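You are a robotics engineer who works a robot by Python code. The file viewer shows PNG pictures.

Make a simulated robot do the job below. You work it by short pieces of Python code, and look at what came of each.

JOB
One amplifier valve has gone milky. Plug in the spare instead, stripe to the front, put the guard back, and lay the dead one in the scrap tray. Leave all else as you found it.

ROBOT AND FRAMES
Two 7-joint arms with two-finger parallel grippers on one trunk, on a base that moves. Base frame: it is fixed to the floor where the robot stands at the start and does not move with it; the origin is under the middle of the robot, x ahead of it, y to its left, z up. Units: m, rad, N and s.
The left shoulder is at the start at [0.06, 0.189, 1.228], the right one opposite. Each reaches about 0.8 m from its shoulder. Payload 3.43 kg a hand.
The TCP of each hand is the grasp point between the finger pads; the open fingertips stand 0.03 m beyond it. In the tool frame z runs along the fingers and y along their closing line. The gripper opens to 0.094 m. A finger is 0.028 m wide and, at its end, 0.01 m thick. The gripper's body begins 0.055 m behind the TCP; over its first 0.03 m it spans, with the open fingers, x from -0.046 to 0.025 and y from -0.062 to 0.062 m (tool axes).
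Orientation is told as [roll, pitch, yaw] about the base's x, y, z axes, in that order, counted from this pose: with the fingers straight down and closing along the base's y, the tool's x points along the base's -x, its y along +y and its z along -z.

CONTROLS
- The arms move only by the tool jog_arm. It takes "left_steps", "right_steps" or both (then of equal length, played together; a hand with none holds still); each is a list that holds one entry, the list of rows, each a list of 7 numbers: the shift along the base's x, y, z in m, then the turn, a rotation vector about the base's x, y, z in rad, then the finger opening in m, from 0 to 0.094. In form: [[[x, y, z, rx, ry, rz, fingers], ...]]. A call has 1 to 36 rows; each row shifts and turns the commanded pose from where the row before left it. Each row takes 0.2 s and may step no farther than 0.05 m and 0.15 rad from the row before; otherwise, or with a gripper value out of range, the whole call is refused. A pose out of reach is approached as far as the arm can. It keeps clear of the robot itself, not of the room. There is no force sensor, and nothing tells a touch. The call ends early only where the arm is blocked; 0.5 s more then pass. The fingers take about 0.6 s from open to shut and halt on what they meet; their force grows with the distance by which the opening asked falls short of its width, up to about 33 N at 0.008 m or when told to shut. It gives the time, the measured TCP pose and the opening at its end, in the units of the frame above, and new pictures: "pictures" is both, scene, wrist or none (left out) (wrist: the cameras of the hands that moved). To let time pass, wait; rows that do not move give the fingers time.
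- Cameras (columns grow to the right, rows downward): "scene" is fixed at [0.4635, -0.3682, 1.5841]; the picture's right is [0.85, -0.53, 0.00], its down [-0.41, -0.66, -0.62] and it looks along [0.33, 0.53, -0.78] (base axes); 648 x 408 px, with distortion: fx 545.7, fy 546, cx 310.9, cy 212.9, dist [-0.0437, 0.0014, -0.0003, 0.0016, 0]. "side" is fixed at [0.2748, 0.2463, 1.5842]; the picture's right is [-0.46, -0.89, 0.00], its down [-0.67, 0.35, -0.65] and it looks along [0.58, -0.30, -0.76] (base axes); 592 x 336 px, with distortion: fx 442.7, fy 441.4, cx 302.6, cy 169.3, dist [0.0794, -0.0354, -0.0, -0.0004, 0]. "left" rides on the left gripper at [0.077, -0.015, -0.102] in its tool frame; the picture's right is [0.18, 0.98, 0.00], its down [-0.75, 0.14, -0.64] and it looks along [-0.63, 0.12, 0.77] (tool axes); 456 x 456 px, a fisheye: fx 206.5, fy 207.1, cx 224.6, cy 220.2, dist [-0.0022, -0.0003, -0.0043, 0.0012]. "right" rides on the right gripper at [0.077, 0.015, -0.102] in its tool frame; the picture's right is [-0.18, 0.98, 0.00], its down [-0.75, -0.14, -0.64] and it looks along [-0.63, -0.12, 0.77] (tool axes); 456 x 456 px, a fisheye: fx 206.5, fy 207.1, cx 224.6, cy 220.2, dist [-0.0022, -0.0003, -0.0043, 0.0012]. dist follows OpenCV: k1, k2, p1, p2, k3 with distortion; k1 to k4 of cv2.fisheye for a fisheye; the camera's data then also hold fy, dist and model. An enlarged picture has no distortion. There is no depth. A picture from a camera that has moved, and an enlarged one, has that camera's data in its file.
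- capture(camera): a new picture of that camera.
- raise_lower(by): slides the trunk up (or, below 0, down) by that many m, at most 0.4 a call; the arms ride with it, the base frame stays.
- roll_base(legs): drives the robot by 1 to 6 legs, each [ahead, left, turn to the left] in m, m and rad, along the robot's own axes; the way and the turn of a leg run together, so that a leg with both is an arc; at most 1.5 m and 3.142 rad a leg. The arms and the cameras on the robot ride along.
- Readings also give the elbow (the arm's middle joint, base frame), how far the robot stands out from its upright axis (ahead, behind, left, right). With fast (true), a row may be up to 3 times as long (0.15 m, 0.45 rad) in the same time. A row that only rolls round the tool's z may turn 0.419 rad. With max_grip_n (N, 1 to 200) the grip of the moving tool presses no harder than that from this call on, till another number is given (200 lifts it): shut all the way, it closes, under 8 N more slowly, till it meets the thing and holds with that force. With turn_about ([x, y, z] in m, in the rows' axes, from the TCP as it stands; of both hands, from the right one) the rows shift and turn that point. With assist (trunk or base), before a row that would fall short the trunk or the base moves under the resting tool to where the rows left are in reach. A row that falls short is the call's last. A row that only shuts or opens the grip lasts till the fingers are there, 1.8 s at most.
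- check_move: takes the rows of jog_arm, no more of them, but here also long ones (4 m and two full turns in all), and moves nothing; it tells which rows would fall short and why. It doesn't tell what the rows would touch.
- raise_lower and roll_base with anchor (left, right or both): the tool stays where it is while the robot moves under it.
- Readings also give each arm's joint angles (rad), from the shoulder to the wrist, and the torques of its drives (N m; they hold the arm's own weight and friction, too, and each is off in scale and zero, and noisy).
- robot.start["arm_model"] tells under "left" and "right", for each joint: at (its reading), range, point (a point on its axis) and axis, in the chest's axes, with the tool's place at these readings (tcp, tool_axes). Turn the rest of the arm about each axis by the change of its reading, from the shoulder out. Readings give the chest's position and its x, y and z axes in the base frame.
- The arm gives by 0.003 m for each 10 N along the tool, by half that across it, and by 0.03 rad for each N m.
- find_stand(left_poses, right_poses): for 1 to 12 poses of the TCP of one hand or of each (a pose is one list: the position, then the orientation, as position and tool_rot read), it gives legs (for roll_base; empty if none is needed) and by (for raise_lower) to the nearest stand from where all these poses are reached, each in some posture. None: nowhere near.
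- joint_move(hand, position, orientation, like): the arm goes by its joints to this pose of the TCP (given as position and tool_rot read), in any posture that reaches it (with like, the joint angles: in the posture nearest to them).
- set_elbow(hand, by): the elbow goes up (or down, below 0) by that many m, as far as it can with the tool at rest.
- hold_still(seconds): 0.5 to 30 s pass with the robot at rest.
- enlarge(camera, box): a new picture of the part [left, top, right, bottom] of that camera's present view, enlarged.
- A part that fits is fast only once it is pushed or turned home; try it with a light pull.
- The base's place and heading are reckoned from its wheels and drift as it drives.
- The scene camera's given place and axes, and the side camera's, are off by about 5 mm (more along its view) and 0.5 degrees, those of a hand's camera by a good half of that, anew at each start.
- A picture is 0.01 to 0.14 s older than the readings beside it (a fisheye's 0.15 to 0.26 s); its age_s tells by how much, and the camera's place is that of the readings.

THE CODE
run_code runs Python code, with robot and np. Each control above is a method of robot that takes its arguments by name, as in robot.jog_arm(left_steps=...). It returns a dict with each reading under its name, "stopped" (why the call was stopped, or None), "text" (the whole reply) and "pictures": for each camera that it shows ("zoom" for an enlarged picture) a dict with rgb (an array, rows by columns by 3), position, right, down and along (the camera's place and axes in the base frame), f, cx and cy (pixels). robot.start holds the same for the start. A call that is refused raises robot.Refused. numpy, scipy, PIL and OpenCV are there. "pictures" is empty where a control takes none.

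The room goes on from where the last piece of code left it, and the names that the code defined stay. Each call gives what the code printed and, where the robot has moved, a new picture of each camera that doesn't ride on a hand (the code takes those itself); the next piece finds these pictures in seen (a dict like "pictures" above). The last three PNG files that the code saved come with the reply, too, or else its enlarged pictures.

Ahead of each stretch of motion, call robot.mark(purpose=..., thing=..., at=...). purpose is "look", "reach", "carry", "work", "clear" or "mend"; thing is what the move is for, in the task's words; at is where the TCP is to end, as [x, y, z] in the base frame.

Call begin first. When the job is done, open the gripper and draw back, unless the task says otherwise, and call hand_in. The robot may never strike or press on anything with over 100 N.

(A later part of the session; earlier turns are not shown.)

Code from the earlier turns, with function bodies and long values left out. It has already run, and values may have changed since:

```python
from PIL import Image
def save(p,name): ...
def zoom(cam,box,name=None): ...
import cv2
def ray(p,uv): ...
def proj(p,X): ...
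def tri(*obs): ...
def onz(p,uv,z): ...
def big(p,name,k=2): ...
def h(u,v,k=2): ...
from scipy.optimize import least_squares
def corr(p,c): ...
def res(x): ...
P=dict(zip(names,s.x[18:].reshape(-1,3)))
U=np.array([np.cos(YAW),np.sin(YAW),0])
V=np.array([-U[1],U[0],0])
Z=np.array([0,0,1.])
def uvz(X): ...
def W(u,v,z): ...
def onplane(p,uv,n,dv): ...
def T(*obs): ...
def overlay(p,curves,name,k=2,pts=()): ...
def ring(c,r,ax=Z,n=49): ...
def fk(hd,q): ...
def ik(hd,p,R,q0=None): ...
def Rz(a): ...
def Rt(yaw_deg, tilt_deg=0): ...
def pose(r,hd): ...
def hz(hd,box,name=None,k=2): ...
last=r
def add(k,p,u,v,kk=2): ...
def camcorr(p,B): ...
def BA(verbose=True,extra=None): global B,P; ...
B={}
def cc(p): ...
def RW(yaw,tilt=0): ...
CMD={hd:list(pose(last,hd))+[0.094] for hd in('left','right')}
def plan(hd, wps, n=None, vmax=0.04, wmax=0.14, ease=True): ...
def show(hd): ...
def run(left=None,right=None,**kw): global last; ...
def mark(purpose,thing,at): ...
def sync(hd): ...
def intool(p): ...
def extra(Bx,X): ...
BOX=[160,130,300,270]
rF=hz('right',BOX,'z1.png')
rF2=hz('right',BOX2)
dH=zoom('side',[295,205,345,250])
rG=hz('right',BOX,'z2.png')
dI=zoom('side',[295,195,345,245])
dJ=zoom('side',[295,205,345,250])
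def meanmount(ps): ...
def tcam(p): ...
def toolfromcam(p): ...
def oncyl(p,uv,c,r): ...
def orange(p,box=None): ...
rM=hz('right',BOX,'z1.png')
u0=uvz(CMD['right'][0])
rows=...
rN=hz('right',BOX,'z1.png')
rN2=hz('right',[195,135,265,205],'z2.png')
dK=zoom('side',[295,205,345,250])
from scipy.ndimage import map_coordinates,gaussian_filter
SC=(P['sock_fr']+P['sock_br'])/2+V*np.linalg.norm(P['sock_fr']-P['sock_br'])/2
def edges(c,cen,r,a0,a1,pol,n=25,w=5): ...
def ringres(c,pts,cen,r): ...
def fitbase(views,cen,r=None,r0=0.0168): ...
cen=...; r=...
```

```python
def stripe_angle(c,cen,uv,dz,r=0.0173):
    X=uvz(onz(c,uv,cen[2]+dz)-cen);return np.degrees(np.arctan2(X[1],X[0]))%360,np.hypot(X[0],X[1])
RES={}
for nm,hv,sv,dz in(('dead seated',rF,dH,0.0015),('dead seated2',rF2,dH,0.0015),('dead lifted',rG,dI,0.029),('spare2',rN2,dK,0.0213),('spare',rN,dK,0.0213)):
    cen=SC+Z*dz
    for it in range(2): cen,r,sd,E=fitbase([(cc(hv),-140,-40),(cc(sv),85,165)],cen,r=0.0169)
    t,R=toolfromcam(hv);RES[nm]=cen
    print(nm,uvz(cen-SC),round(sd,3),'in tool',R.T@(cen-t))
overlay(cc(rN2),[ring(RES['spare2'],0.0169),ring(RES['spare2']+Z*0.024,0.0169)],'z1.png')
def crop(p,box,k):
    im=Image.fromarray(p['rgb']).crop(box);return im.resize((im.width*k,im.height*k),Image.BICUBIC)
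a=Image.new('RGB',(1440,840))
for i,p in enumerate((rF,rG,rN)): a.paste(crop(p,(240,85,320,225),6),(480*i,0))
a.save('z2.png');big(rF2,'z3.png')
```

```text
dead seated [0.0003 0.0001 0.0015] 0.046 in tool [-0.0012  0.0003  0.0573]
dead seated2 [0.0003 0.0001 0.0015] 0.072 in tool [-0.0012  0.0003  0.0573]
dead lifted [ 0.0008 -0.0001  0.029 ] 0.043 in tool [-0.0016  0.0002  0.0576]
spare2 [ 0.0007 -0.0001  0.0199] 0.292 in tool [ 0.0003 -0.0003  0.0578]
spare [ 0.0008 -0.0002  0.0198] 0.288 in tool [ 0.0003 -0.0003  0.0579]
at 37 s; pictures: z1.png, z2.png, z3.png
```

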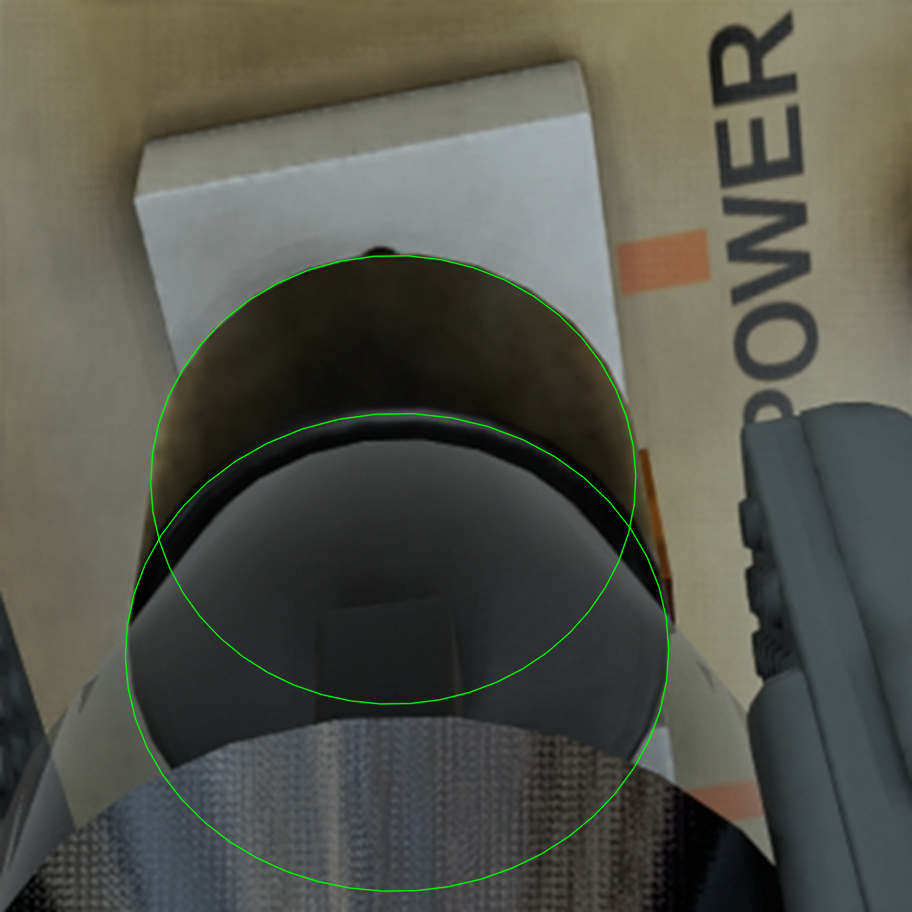

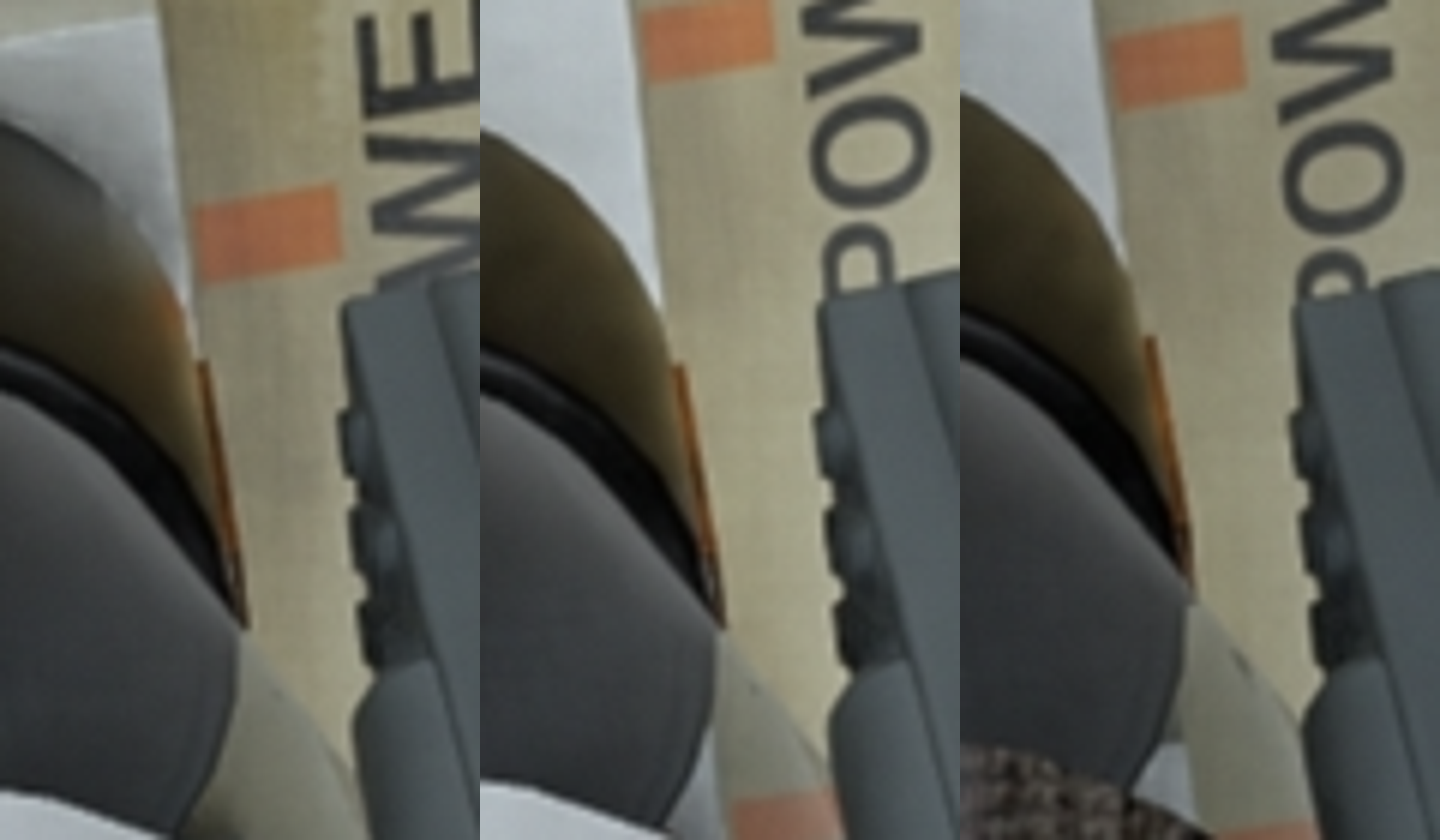

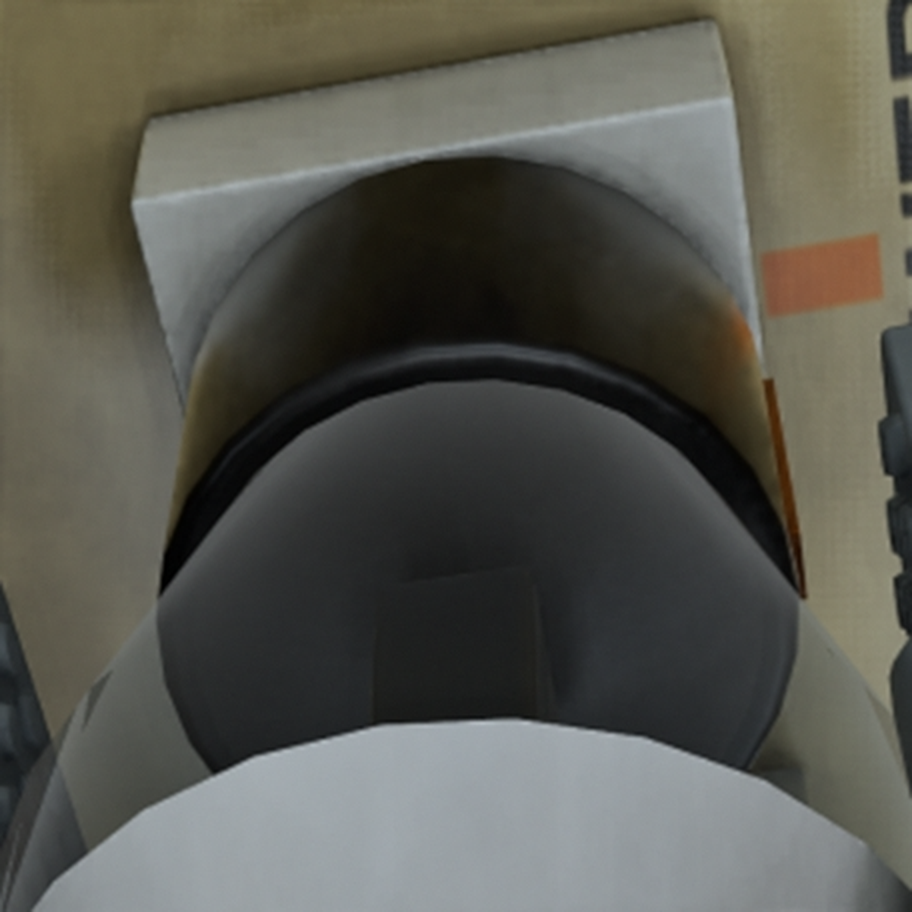

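```python
def cr(u,v,i): return (240+(u-480*i+0.5)/6-0.5,85+(v+0.5)/6-0.5)
for nm,p,uv in(('dead seated',rF,cr(208,360,0)),('dead lifted',rG,cr(684,364,1)),('spare',rN,cr(1154,336,2))):
    print(nm,stripe_angle(cc(p),RES[nm],uv,0.0015))
print('seated2',stripe_angle(cc(rF2),RES['dead seated2'],h(773,379),0.0015),'spare2',stripe_angle(cc(rN2),RES['spare2'],h(649,449),0.0015))
# inner plate's lower edge as second cue
for nm,p,a,b in(('dead seated2',rF2,(380,588),(535,566)),('spare2',rN2,(325,611),(450,596))):
    A,Bq=[uvz(onz(cc(p),h(*q),RES[nm][2]+0.03)-RES[nm]) for q in(a,b)];print(nm,A,Bq)
a=Image.new('RGB',(1280,640))
a.paste(crop(dI,(280,200,344,264),10),(0,0));a.paste(crop(dK,(280,180,344,244),10),(640,0));a.save('z1.png')
```

```text
dead seated (np.float64(184.4321606461578), np.float64(0.017576866313039598))
dead lifted (np.float64(184.84152378321565), np.float64(0.017547427732714525))
spare (np.float64(182.78366876674298), np.float64(0.01773068743220021))
seated2 (np.float64(184.11096039350423), np.float64(0.017634470610858023)) spare2 (np.float64(182.45988053510604), np.float64(0.01792992445627583))
dead seated2 [ 0.0037 -0.0078  0.03  ] [-0.004  -0.0076  0.03  ]
spare2 [ 0.0029 -0.008   0.03  ] [-0.0045 -0.0076  0.03  ]
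at 37 s; pictures: z1.png
```

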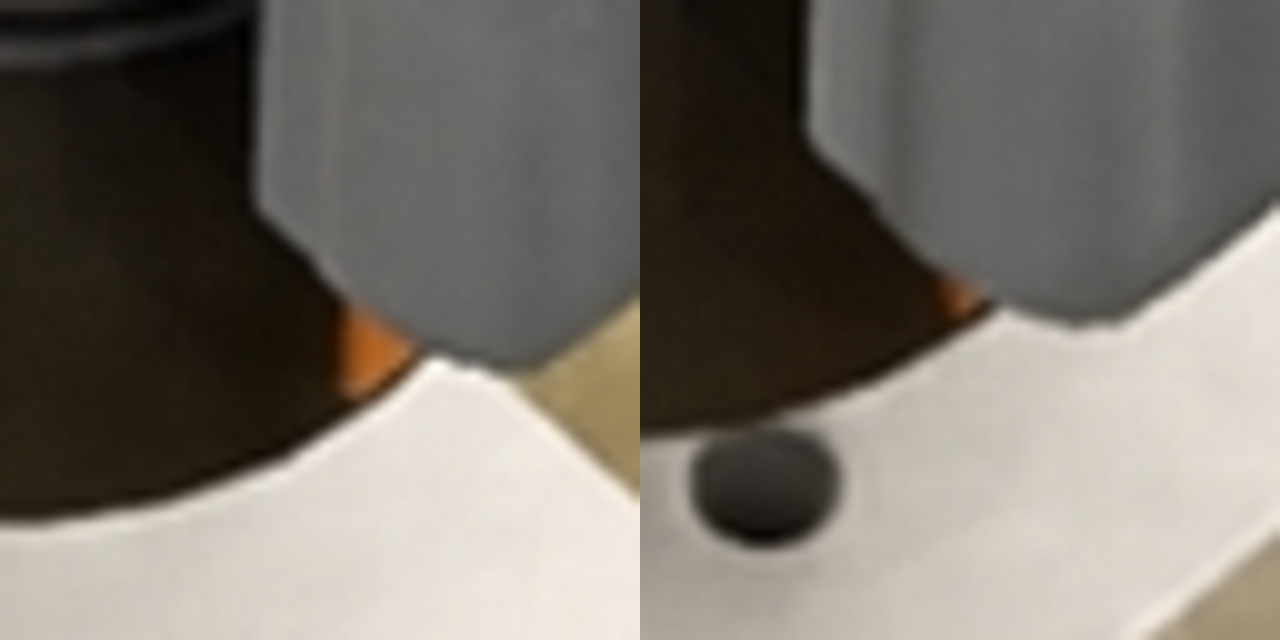

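```python
mark('work','spare valve',W(0.675,-0.181,0.8855))
dr=Z*np.radians(1.7)-V*0.006;dp=W(-0.0007,0.0002,-0.0055)
run(right=[[*map(float,dp*f),*map(float,dr*f),0.0] for f in(0.6,0.4)])
def look(tag,dz):
    hv=hz('right',[195,135,265,205],'z1.png');hv['view']=tag
    sv=zoom('side',[295,205,345,250]);sv['cam']='side';big(sv,'z2.png');return hv,sv
rO,dL=look('R13',0.014)
```

```text
right uvz [ 0.6761 -0.1815  0.898 ] rpy [-0.17  0.06 92.04] w 0.0427 err [ 0.0018 -0.0005  0.    ] [-0.001   0.003   0.0077]
   q [-0.749, 0.771, 0.565, 1.442, -0.005, 0.361, -0.86] tq [0.37, -14.16, -8.81, -2.25, -0.08, -0.02, 0.02]
t 37.4 stopped None chest [0.3785, -0.1701, 1.2269]
at 37 s; pictures: scene, side, z1.png, z2.png
```

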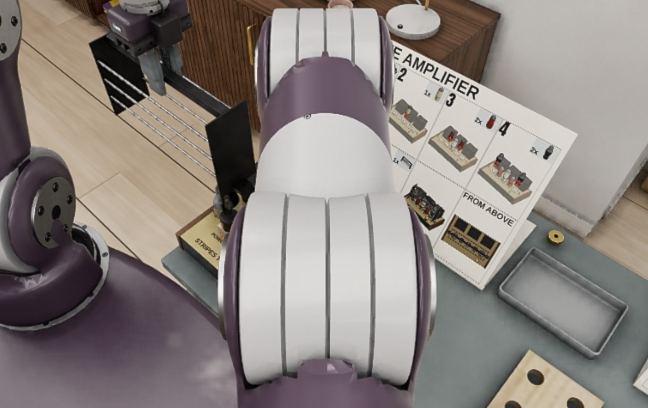

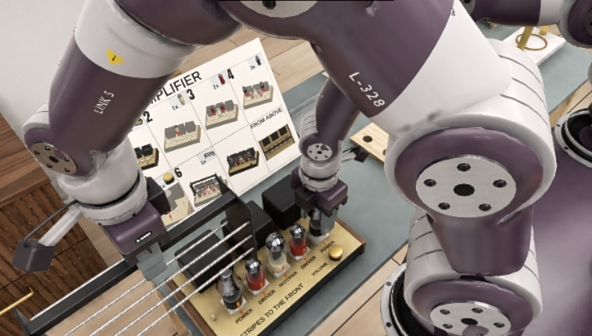

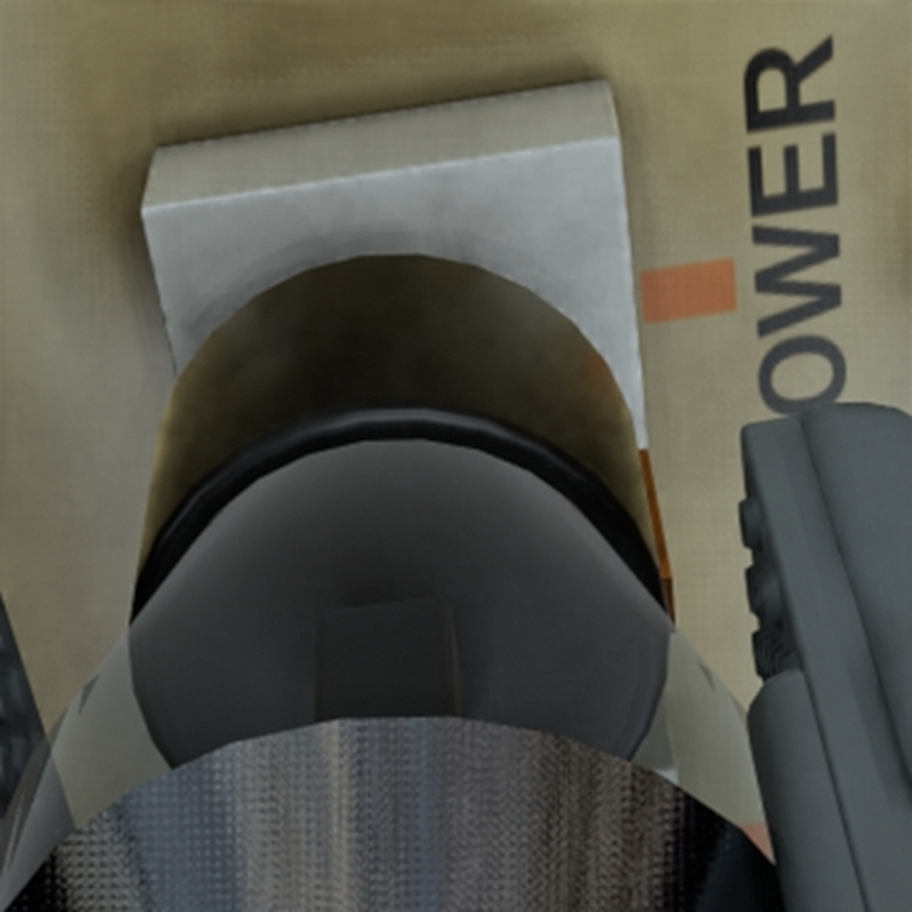

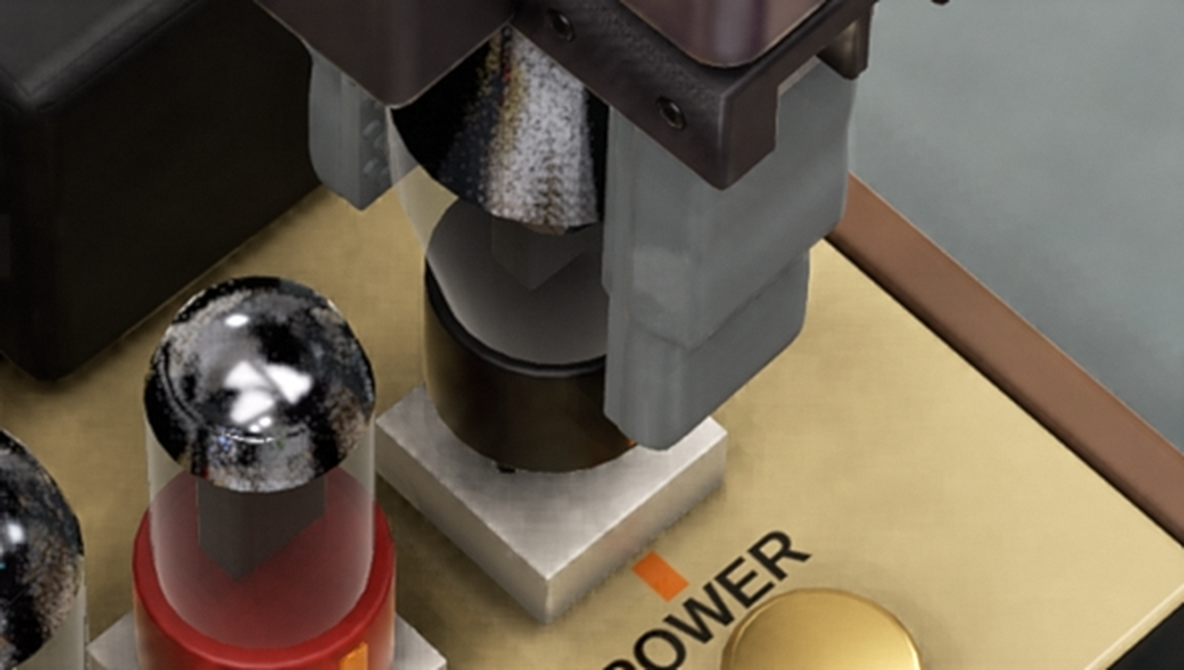

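```python
def fixview(p,obs):
    v=p['view'];B[v]=np.zeros(6)
    def f(x):
        B[v]=x;c=cc(p);return np.r_[np.concatenate([(proj(c,P[k])-h(*uv))/0.5 for k,uv in obs]),x[:3]/0.001,x[3:]/0.002]
    s=least_squares(f,np.zeros(6),x_scale=0.001);B[v]=s.x;print('view',s.x,np.round(s.fun[:2*len(obs)]*0.5,2))
fixview(rO,[('sock_fr',(619,136)),('sock_br',(143,209)),('markPR',(689,290))])
cen=SC+Z*0.0142
for it in range(3): cen,r,sd,E=fitbase([(cc(rO),-140,-40),(cc(dL),85,165)],cen,r=0.0169)
t,R=toolfromcam(rO)
print(uvz(cen-RES['dead seated']),sd,'in tool',R.T@(cen-t),'tool',uvz(t),uvz(R[:,2]),stripe_angle(cc(rO),cen,h(649,449),0.0015))
```

```text
view [ 0.0002  0.0013 -0.0002  0.0018  0.0003 -0.0021] [ 0.05 -0.18  0.2  -0.33 -0.29  0.59]
[0.0008 0.0002 0.013 ] 0.26207725786721237 in tool [0.0007 0.0002 0.0568] tool [ 0.6752 -0.1799  0.8975] [ 0.0019 -0.002  -1.    ] (np.float64(184.8137068188226), np.float64(0.017399156653930454))
at 37 s; pictures: none, as the robot has not moved
```

```python
def fitbase2(hv,sv,cen,rng=(80,152)):
    for it in range(4):
        E=[(cc(hv),edges(cc(hv),cen,0.0169,-140,-35,1,n=40,w=4)),(cc(sv),edges(cc(sv),cen,0.0169,*rng,1,n=40,w=4))]
        for j in range(2):
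            f=lambda x:np.concatenate([ringres(c,e,x,0.0169) for c,e in E])*1e3
            s=least_squares(f,cen,loss='cauchy',f_scale=0.08,x_scale=0.001);cen=s.x
    return cen,s.fun
for nm,hv,sv,dz in(('dead seated',rF2,dH,0.0015),('dead lifted',rG,dI,0.029),('spare a',rN2,dK,0.02),('spare b',rO,dL,0.014)):
    cen,f=fitbase2(hv,sv,SC+Z*dz+U*0.0005);t,R=toolfromcam(hv)
    print(nm,uvz(cen-SC),'in tool',R.T@(cen-t));print(np.round(f,1))
```

```text
dead seated [0.0003 0.0001 0.0015] in tool [-0.0012  0.0003  0.0573]
[ 0.1  0.   0.   0.   0.1  0.  -0.  -0.   0.   0.1  0.  -0.  -0.1  0.
  0.  -0.  -0.  -0.   0.  -0.  -0.  -0.  -0.   0.  -0.  -0.1 -0.  -0.
  0.   0.  -0.  -0.1  0.   0.   0.   0.2  0.   0.4  0.4  0.5  0.  -0.
 -0.  -0.   0.   0.   0.   0.  -0.  -0.  -0.   0.   0.1  0.1 -0.   0.
 -0.   0.   0.   0.   0.1 -0.  -0.  -0.  -0.1 -0.   0.1  0.1  0.  -0.
 -0.  -0.  -0.   0.   0.  -0.  -0.1 -0.1 -0.1 -0.1]
dead lifted [ 0.0008 -0.0001  0.029 ] in tool [-0.0016  0.0002  0.0576]
[ 0.  -0.  -0.  -0.   0.1  0.  -0.  -0.   0.   0.1  0.  -0.   0.   0.
  0.1 -0.  -0.1  0.   0.1  0.1  0.   0.   0.   0.1  0.  -0.  -0.   0.
  0.1  0.  -0.  -0.  -0.   0.  -0.  -0.1 -0.1 -0.  -0.  -0.1  0.   0.
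  0.   0.   0.   0.1  0.1  0.  -0.  -0.  -0.   0.   0.   0.1  0.1 -0.
 -0.  -0.   0.   0.1  0.1 -0.  -0.  -0.  -0.   0.   0.1 -0.  -0.  -0.1
 -0.  -0.   0.   0.  -0.  -0.  -0.  -0.1 -0.  -0. ]
spare a [ 0.0006 -0.0002  0.0199] in tool [ 0.0003 -0.0001  0.0578]
[ 0.  -0.   0.   0.1  0.  -0.  -0.   0.   0.1  0.  -0.  -0.   0.   0.
 -0.   0.3  0.5  0.4  0.  -0.  -0.  -0.   0.   0.  -0.  -0.  -0.   0.
  0.  -0.  -0.  -0.   0.  -0.  -0.  -0.  -0.   0.1 -0.  -0.1  0.6  0.6
  0.6  0.6  0.5  0.5  0.4  0.4  0.4  0.4  0.3  0.3  0.3  0.2  0.2  0.2
  0.2  0.2  0.1  0.  -0.1 -0.  -0.1  0.  -0.1 -0.2 -0.2 -0.3 -0.3 -0.3
 -0.3 -0.4 -0.4 -0.5 -0.5 -0.6 -0.6 -0.6 -0.7 -0.8]
spare b [0.0012 0.0003 0.0146] in tool [0.0008 0.0001 0.0566]
[-0.  -0.1 -0.1 -0.1  0.  -0.  -0.1 -0.1 -0.   0.  -0.  -0.  -0.   0.
  0.  -0.  -0.  -0.   0.   0.  -0.  -0.   0.   0.   0.  -0.  -0.   0.
  0.1 -0.  -0.  -0.1  0.   0.1  0.  -0.   0.   0.1  0.1  0.  -0.2 -0.3
 -0.3 -0.3 -0.2 -0.2 -0.2 -0.1 -0.2 -0.2 -0.1 -0.1 -0.1 -0.  -0.  -0.
 -0.1 -0.   0.1  1.1  1.3  1.2  1.   0.   0.1  0.1  0.2  0.2  0.2  0.1
  0.2  0.2  0.2  0.3  0.3  0.3  0.3  0.3  0.2  0.3]
at 37 s; pictures: none, as the robot has not moved
```

```python
rP,dM=look('R14',0.014)
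print(rP['position'],rO['position'],rP['age_s'],np.abs(rP['rgb'].astype(float)-rO['rgb']).mean(),np.abs(dM['rgb'].astype(float)-dL['rgb']).mean())
def shift(a,b,box):
    A=a['rgb'].astype(np.float32).mean(2)[box[1]:box[3],box[0]:box[2]];Bq=b['rgb'].astype(np.float32).mean(2)[box[1]:box[3],box[0]:box[2]]
    M=np.eye(2,3,dtype=np.float32);_,M=cv2.findTransformECC(A,Bq,M,cv2.MOTION_TRANSLATION,(3,100,1e-6),None,3);return M[:,2]
print(shift(rO,rP,(50,30,430,125)),shift(dL,dM,(205,170,330,245)),shift(dL,dM,(300,260,420,330)),shift(dJ,dM,(300,260,420,330)),shift(dJ,dK,(300,260,420,330)),shift(dJ,dH,(300,260,420,330)))
```

```text
[ 0.707  -0.0778  0.9973] [ 0.707  -0.0778  0.9973] 0.202 3.515147288909408 0.8668330644076913
[0.0033 0.0017] [0.0034 0.0017] [-0.0029  0.003 ] [0.0093 0.0241] [0.0205 0.0148] [0.0647 0.0593]
at 37 s; pictures: z1.png, z2.png
```

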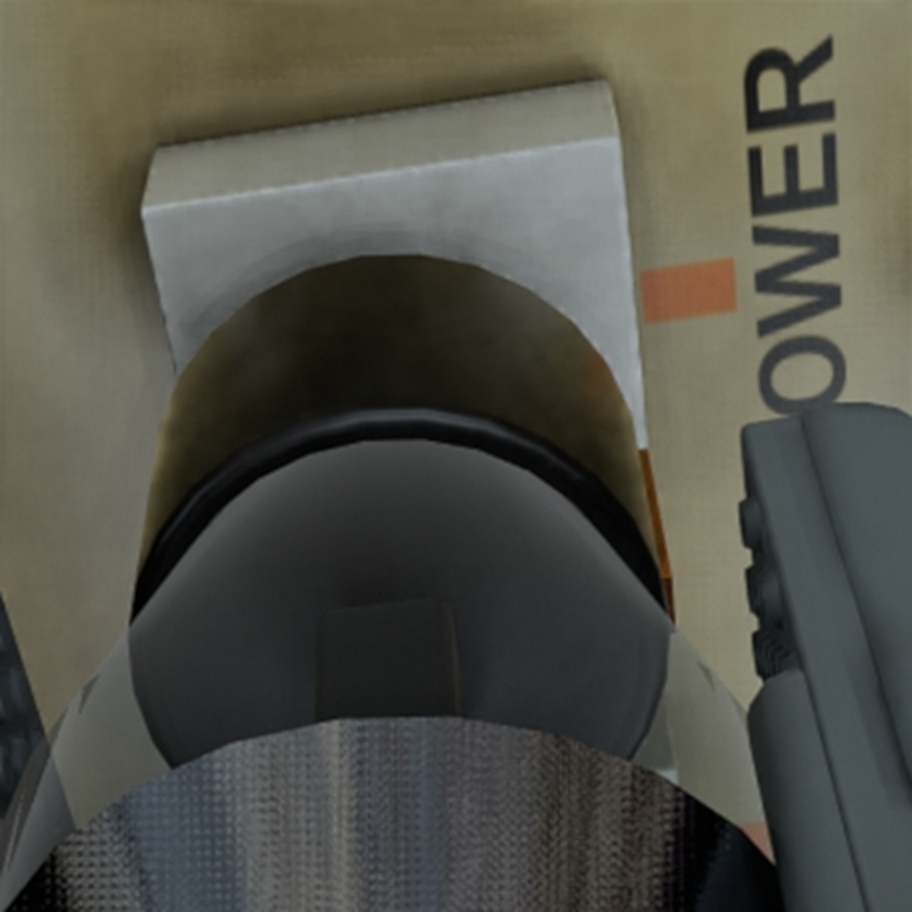

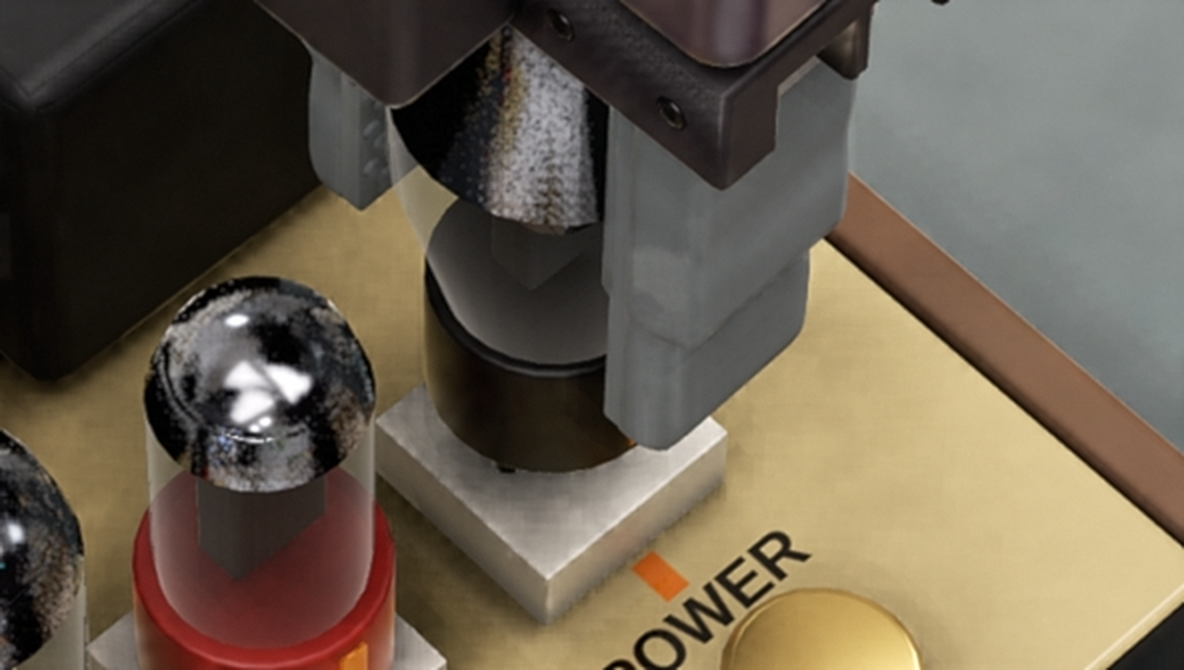

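```python
def settle(s=0.5):
    global last
    last=robot.hold_still(seconds=s)
settle();show('right')
rP,dM=look('R14',0.014)
print(shift(rO,rP,(50,30,430,125)),shift(dL,dM,(205,170,330,245)))
```

```text
right uvz [ 0.6762 -0.1814  0.8981] rpy [-0.17  0.06 92.04] w 0.0427 err [ 0.0019 -0.0004  0.0001] [-0.001   0.003   0.0077]
   q [-0.749, 0.771, 0.565, 1.442, -0.005, 0.36, -0.86] tq [0.66, -14.51, -8.76, -2.05, -0.06, 0.03, 0.02]
[-0.2764  3.7652] [-0.9069 -0.1617]
at 38 s; pictures: scene, side, z1.png, z2.png
```

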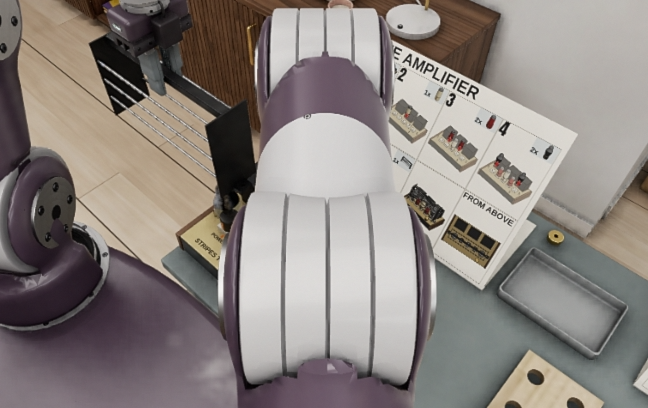

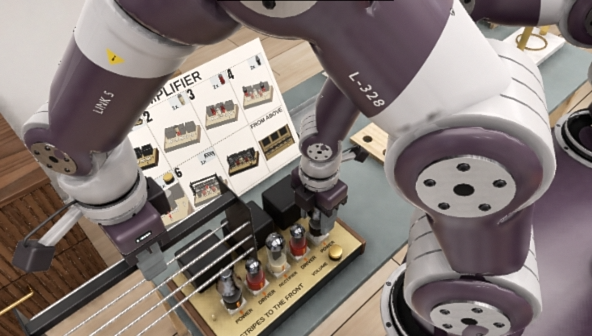

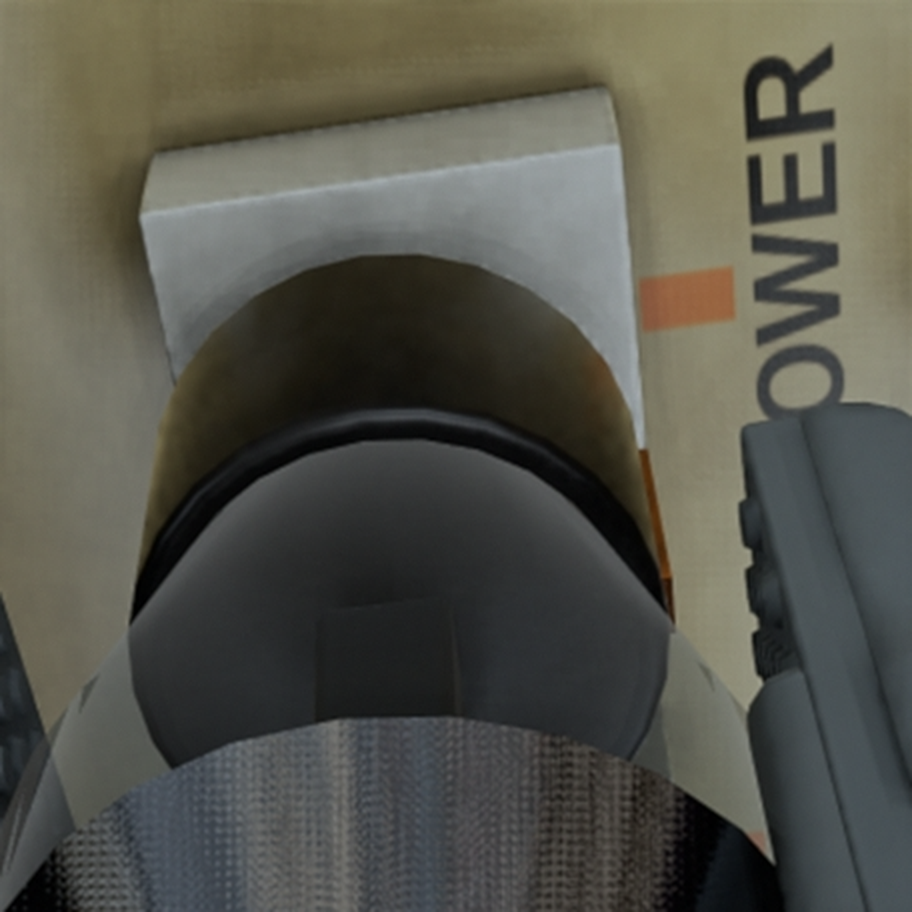

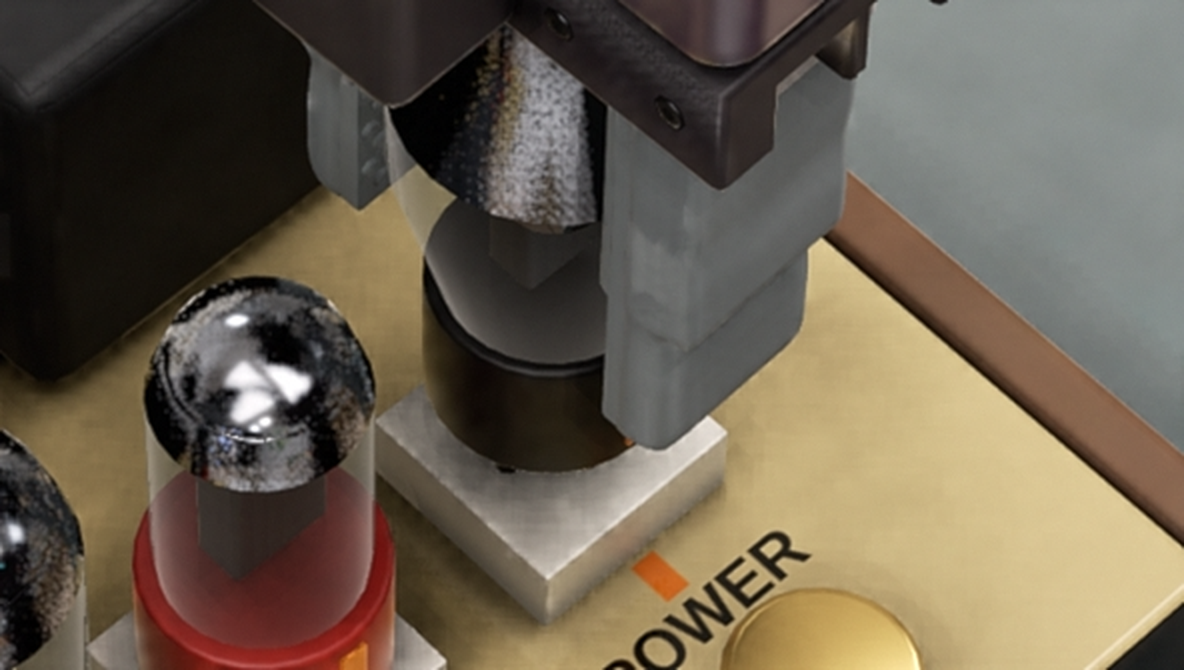

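```python
fixview(rP,[('sock_fr',(619,143)),('sock_br',(141,215)),('markPR',(688,298))])
cen,f=fitbase2(rP,dM,SC+Z*0.014+U*0.001);t,R=toolfromcam(rP)
print(uvz(cen-RES['dead seated']),'in tool',R.T@(cen-t),uvz(R[:,2]),stripe_angle(cc(rP),cen,h(649,449),0.0015));print(np.round(f,1))
```

```text
view [ 0.0001  0.001  -0.0009  0.0007 -0.     -0.0003] [-0.22 -0.08  0.26 -0.05 -0.05  0.15]
[ 0.0008 -0.0001  0.0126] in tool [0.0009 0.0001 0.0563] [ 0.0023 -0.0027 -1.    ] (np.float64(185.1347265582487), np.float64(0.017540599781578323))
[ 0.  -0.  -0.  -0.   0.   0.  -0.  -0.   0.   0.1  0.   0.   0.   0.1
  0.1 -0.  -0.   0.   0.1  0.   0.  -0.   0.   0.1  0.  -0.  -0.  -0.
  0.  -0.  -0.1 -0.1 -0.   0.  -0.  -0.1 -0.   0.   0.4 -0.1  0.  -0.
 -0.  -0.   0.   0.1  0.   0.  -0.   0.   0.   0.   0.1  0.1 -0.  -0.
  0.   0.   1.   1.2  1.2  1.   0.9  0.1 -0.  -0.   0.1 -0.  -0.  -0.1
 -0.1 -0.  -0.  -0.  -0.  -0.  -0.1 -0.1 -0.  -0.1]
at 38 s; pictures: none, as the robot has not moved
```

```python
dp=W(-0.0008,0.0001,-0.002);dr=Z*np.radians(-0.5)
run(right=[[*map(float,dp),*map(float,dr),0.0],[0,0,0,0,0,0,0.0],[0,0,0,0,0,0,0.0]])
rQ,dN=look('R15',0.012)
def track(p_ref,p_new,uvs,w=14):
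    A=p_ref['rgb'].astype(np.float32).mean(2);Bq=p_new['rgb'].astype(np.float32).mean(2);out=[]
    for u,v in uvs:
        ui,vi=int(round(u)),int(round(v));tpl=A[vi-w:vi+w+1,ui-w:ui+w+1]
        x0,y0=max(0,ui-w-30),max(0,vi-w-35);reg=Bq[y0:vi+w+36,x0:ui+w+31]
        m=cv2.matchTemplate(reg,tpl,cv2.TM_CCOEFF_NORMED);j,i=np.unravel_index(m.argmax(),m.shape)
        sx=0.5*(m[j,i-1]-m[j,i+1])/(m[j,i-1]-2*m[j,i]+m[j,i+1]);sy=0.5*(m[j-1,i]-m[j+1,i])/(m[j-1,i]-2*m[j,i]+m[j+1,i])
        out.append((x0+i+w+sx+u-ui,y0+j+w+sy+v-vi))
    return out
REFQ=[('sock_fr',(619,143)),('sock_br',(141,215)),('markPR',(688,298))]
def measure(hv,sv,dz):
    q=track(rP,hv,[h(*a) for _,a in REFQ]);fixview(hv,[(k,((u+.5)*2-.5,(v+.5)*2-.5)) for (k,_),(u,v) in zip(REFQ,q)])
    cen,f=fitbase2(hv,sv,SC+Z*dz+U*0.0005);t,R=toolfromcam(hv)
    print('offset',uvz(cen-RES['dead seated']),'in tool',R.T@(cen-t),uvz(R[:,2]),stripe_angle(cc(hv),cen,h(649,449),0.0015),np.median(np.abs(f)));return cen
cen=measure(rQ,dN,0.012)
```

```text
right uvz [ 0.6751 -0.1818  0.8973] rpy [ 0.    0.06 91.52] w 0.0427 err [ 0.0016 -0.0009  0.0013] [-0.0011  0.006   0.0074]
   q [-0.749, 0.775, 0.567, 1.44, -0.005, 0.36, -0.85] tq [0.53, -14.54, -8.61, -1.98, -0.02, 0.03, -0.03]
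t 38.6 stopped None chest [0.3786, -0.17, 1.2269]
view [-0.0009  0.0007 -0.0033  0.0006 -0.0023 -0.0007] [ 0.94 -0.78  0.59  0.47 -1.67  0.3 ]
offset [ 0.0004 -0.0005  0.0114] in tool [0.0011 0.0002 0.0556] [ 0.0005 -0.0051 -1.0001] (np.float64(184.78002906575898), np.float64(0.01743292867937324)) 0.032253496101138784
at 39 s; pictures: scene, side, z1.png, z2.png
```

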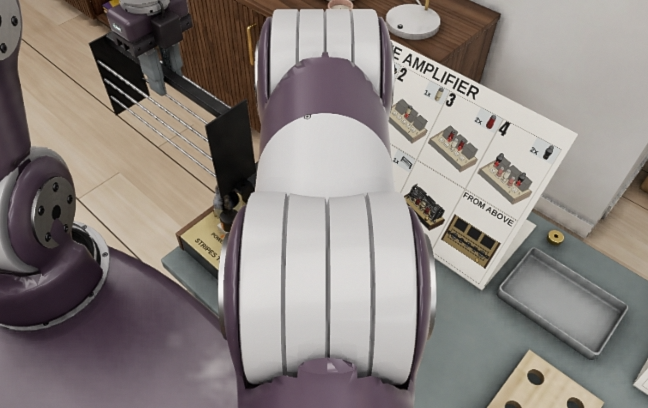

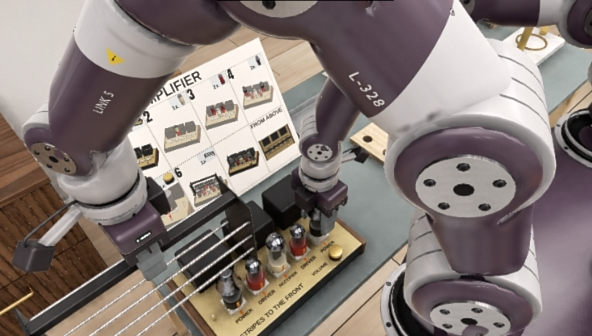

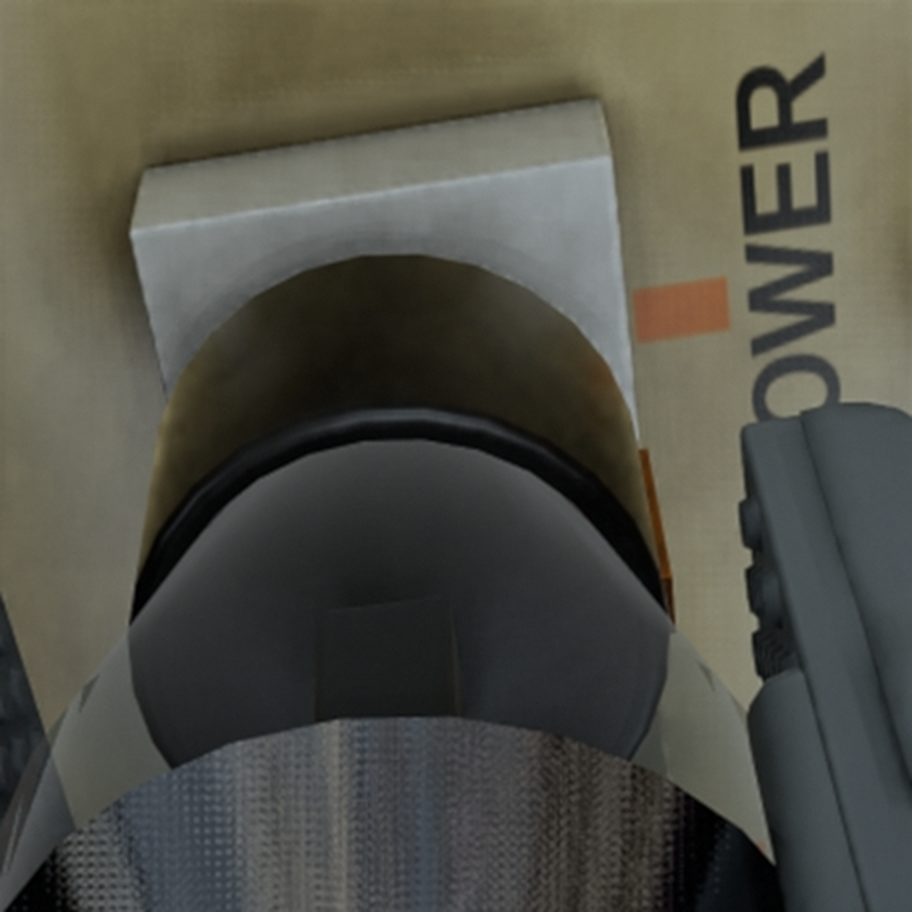

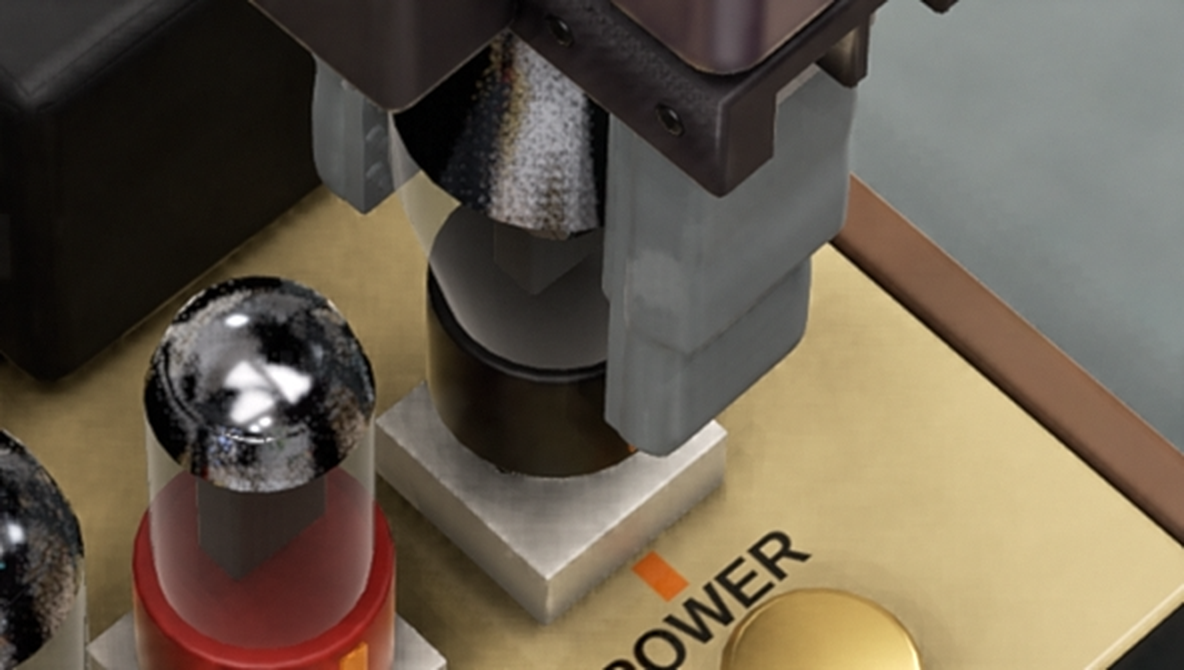

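```python
rows=[[*map(float,W(-0.0003,0.0004,-0.0015)),0,0,0,0.0],[0,0,-0.002,0,0,0,0.0],[0,0,-0.0025,0,0,0,0.0],[0,0,0,0,0,0,0.0],[0,0,0,0,0,0,0.0]]
run(right=rows)
rR,dO=look('R16',0.006)
```

```text
right uvz [ 0.6743 -0.181   0.8904] rpy [-0.17  0.23 91.47] w 0.0427 err [ 0.0011 -0.0005  0.0004] [-0.004   0.0029  0.0064]
   q [-0.754, 0.791, 0.569, 1.429, -0.012, 0.351, -0.84] tq [0.35, -12.53, -7.29, -1.43, 0.06, 0.02, -0.03]
t 39.7 stopped None chest [0.3784, -0.1703, 1.227]
at 40 s; pictures: scene, side, z1.png, z2.png
```

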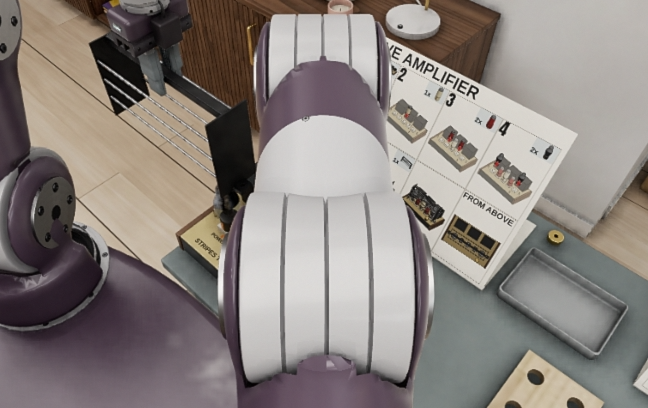

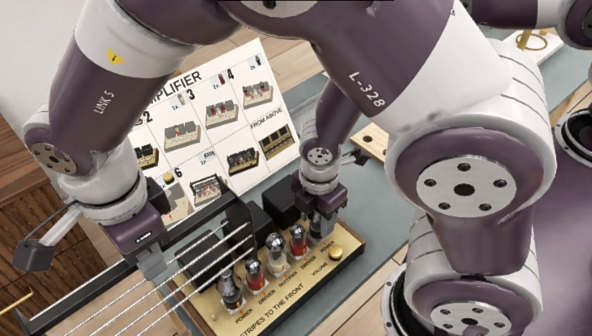

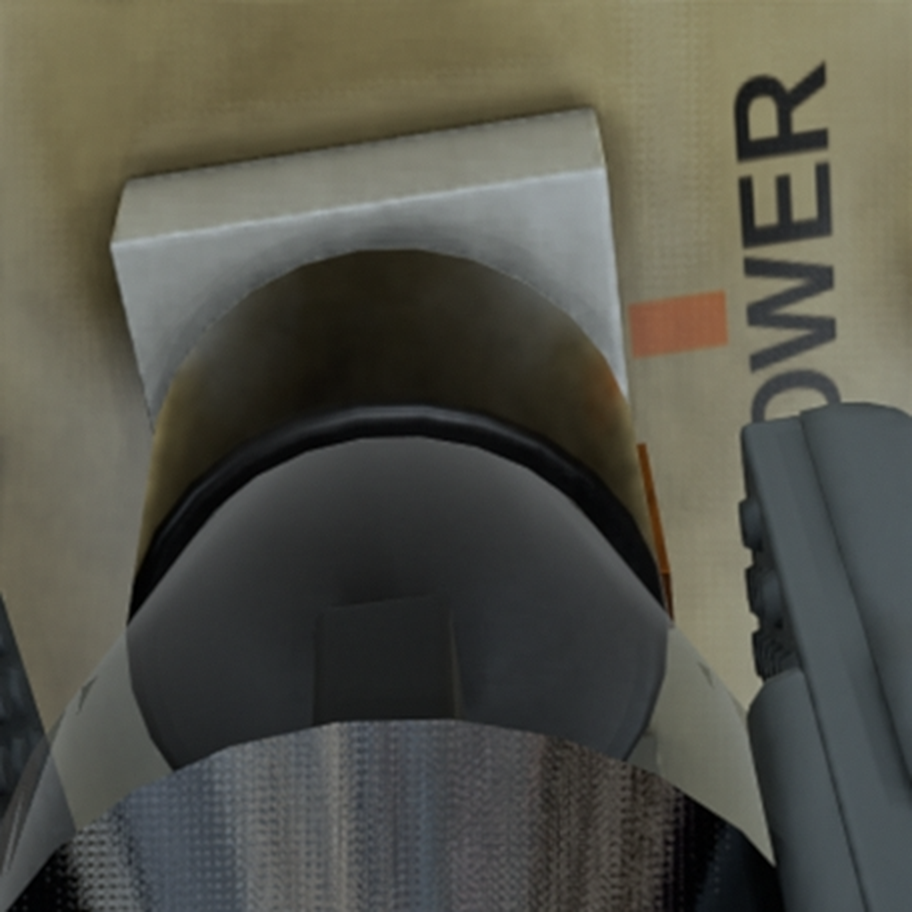

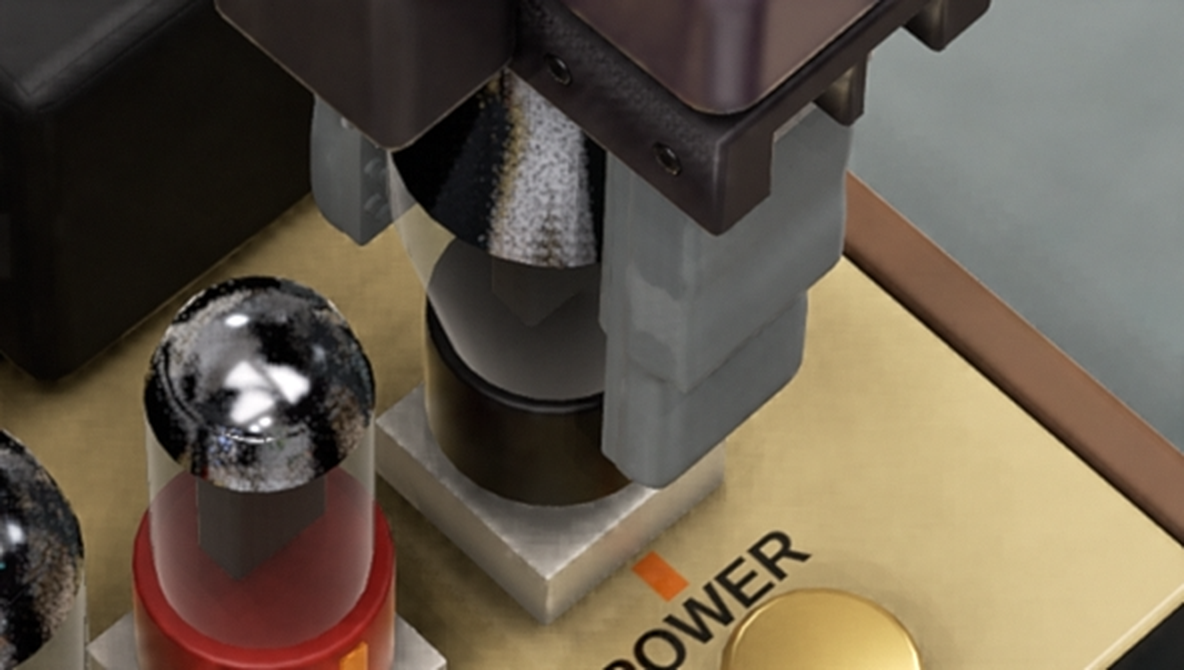

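```python
def meas2(hv,sv,pts,dz):
    fixview(hv,list(zip(('sock_fr','sock_br','markPR'),pts)))
    cen,f=fitbase2(hv,sv,SC+Z*dz+U*0.0002);t,R=toolfromcam(hv)
    print('offset',uvz(cen-RES['dead seated']),'in tool',R.T@(cen-t),uvz(R[:,2]),np.median(np.abs(f)));return cen
meas2(rQ,dN,((610,156),(131,232),(681,310)),0.013)
cen=meas2(rR,dO,((605,167),(111,245),(678,324)),0.007)
print(stripe_angle(cc(rR),cen,h(647,445),0.0015))
```

```text
view [-0.0005  0.0005 -0.0024 -0.0003 -0.0002  0.0015] [-0.44 -0.22  0.48  0.27 -0.02 -0.1 ]
offset [ 0.0003 -0.0005  0.0114] in tool [0.0008 0.     0.0565] [-0.0017 -0.0054 -1.0001] 0.03409064735060072
view [ 0.001   0.0003 -0.0019 -0.0004 -0.0003  0.001 ] [-0.72 -0.07  0.37  0.06  0.37 -0.03]
offset [-0.0004  0.0003  0.0061] in tool [0.0013 0.     0.0561] [ 0.0029 -0.0038 -1.    ] 0.03573787116735276
(np.float64(184.63489251363058), np.float64(0.01747919863579672))
at 40 s; pictures: none, as the robot has not moved
```

```python
rows=[[*map(float,W(0.0002,-0.0001,-0.002)),0,0,0,0.0],[0,0,-0.002,0,0,0,0.0],[0,0,-0.001,0,0,0,0.0],[0,0,0,0,0,0,0.0],[0,0,0,0,0,0,0.0]]
run(right=rows)
rS,dQ=look('R17',0.002)
```

```text
right uvz [ 0.6742 -0.1799  0.8898] rpy [-0.06  0.23 91.35] w 0.0427 err [0.0008 0.0007 0.0048] [-0.004   0.0049  0.0044]
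   q [-0.752, 0.801, 0.567, 1.419, -0.01, 0.354, -0.841] tq [0.33, -9.79, -5.95, -1.15, 0.09, -0.44, -0.07]
t 40.8 stopped None chest [0.3777, -0.1693, 1.2278]
at 41 s; pictures: scene, side, z1.png, z2.png
```

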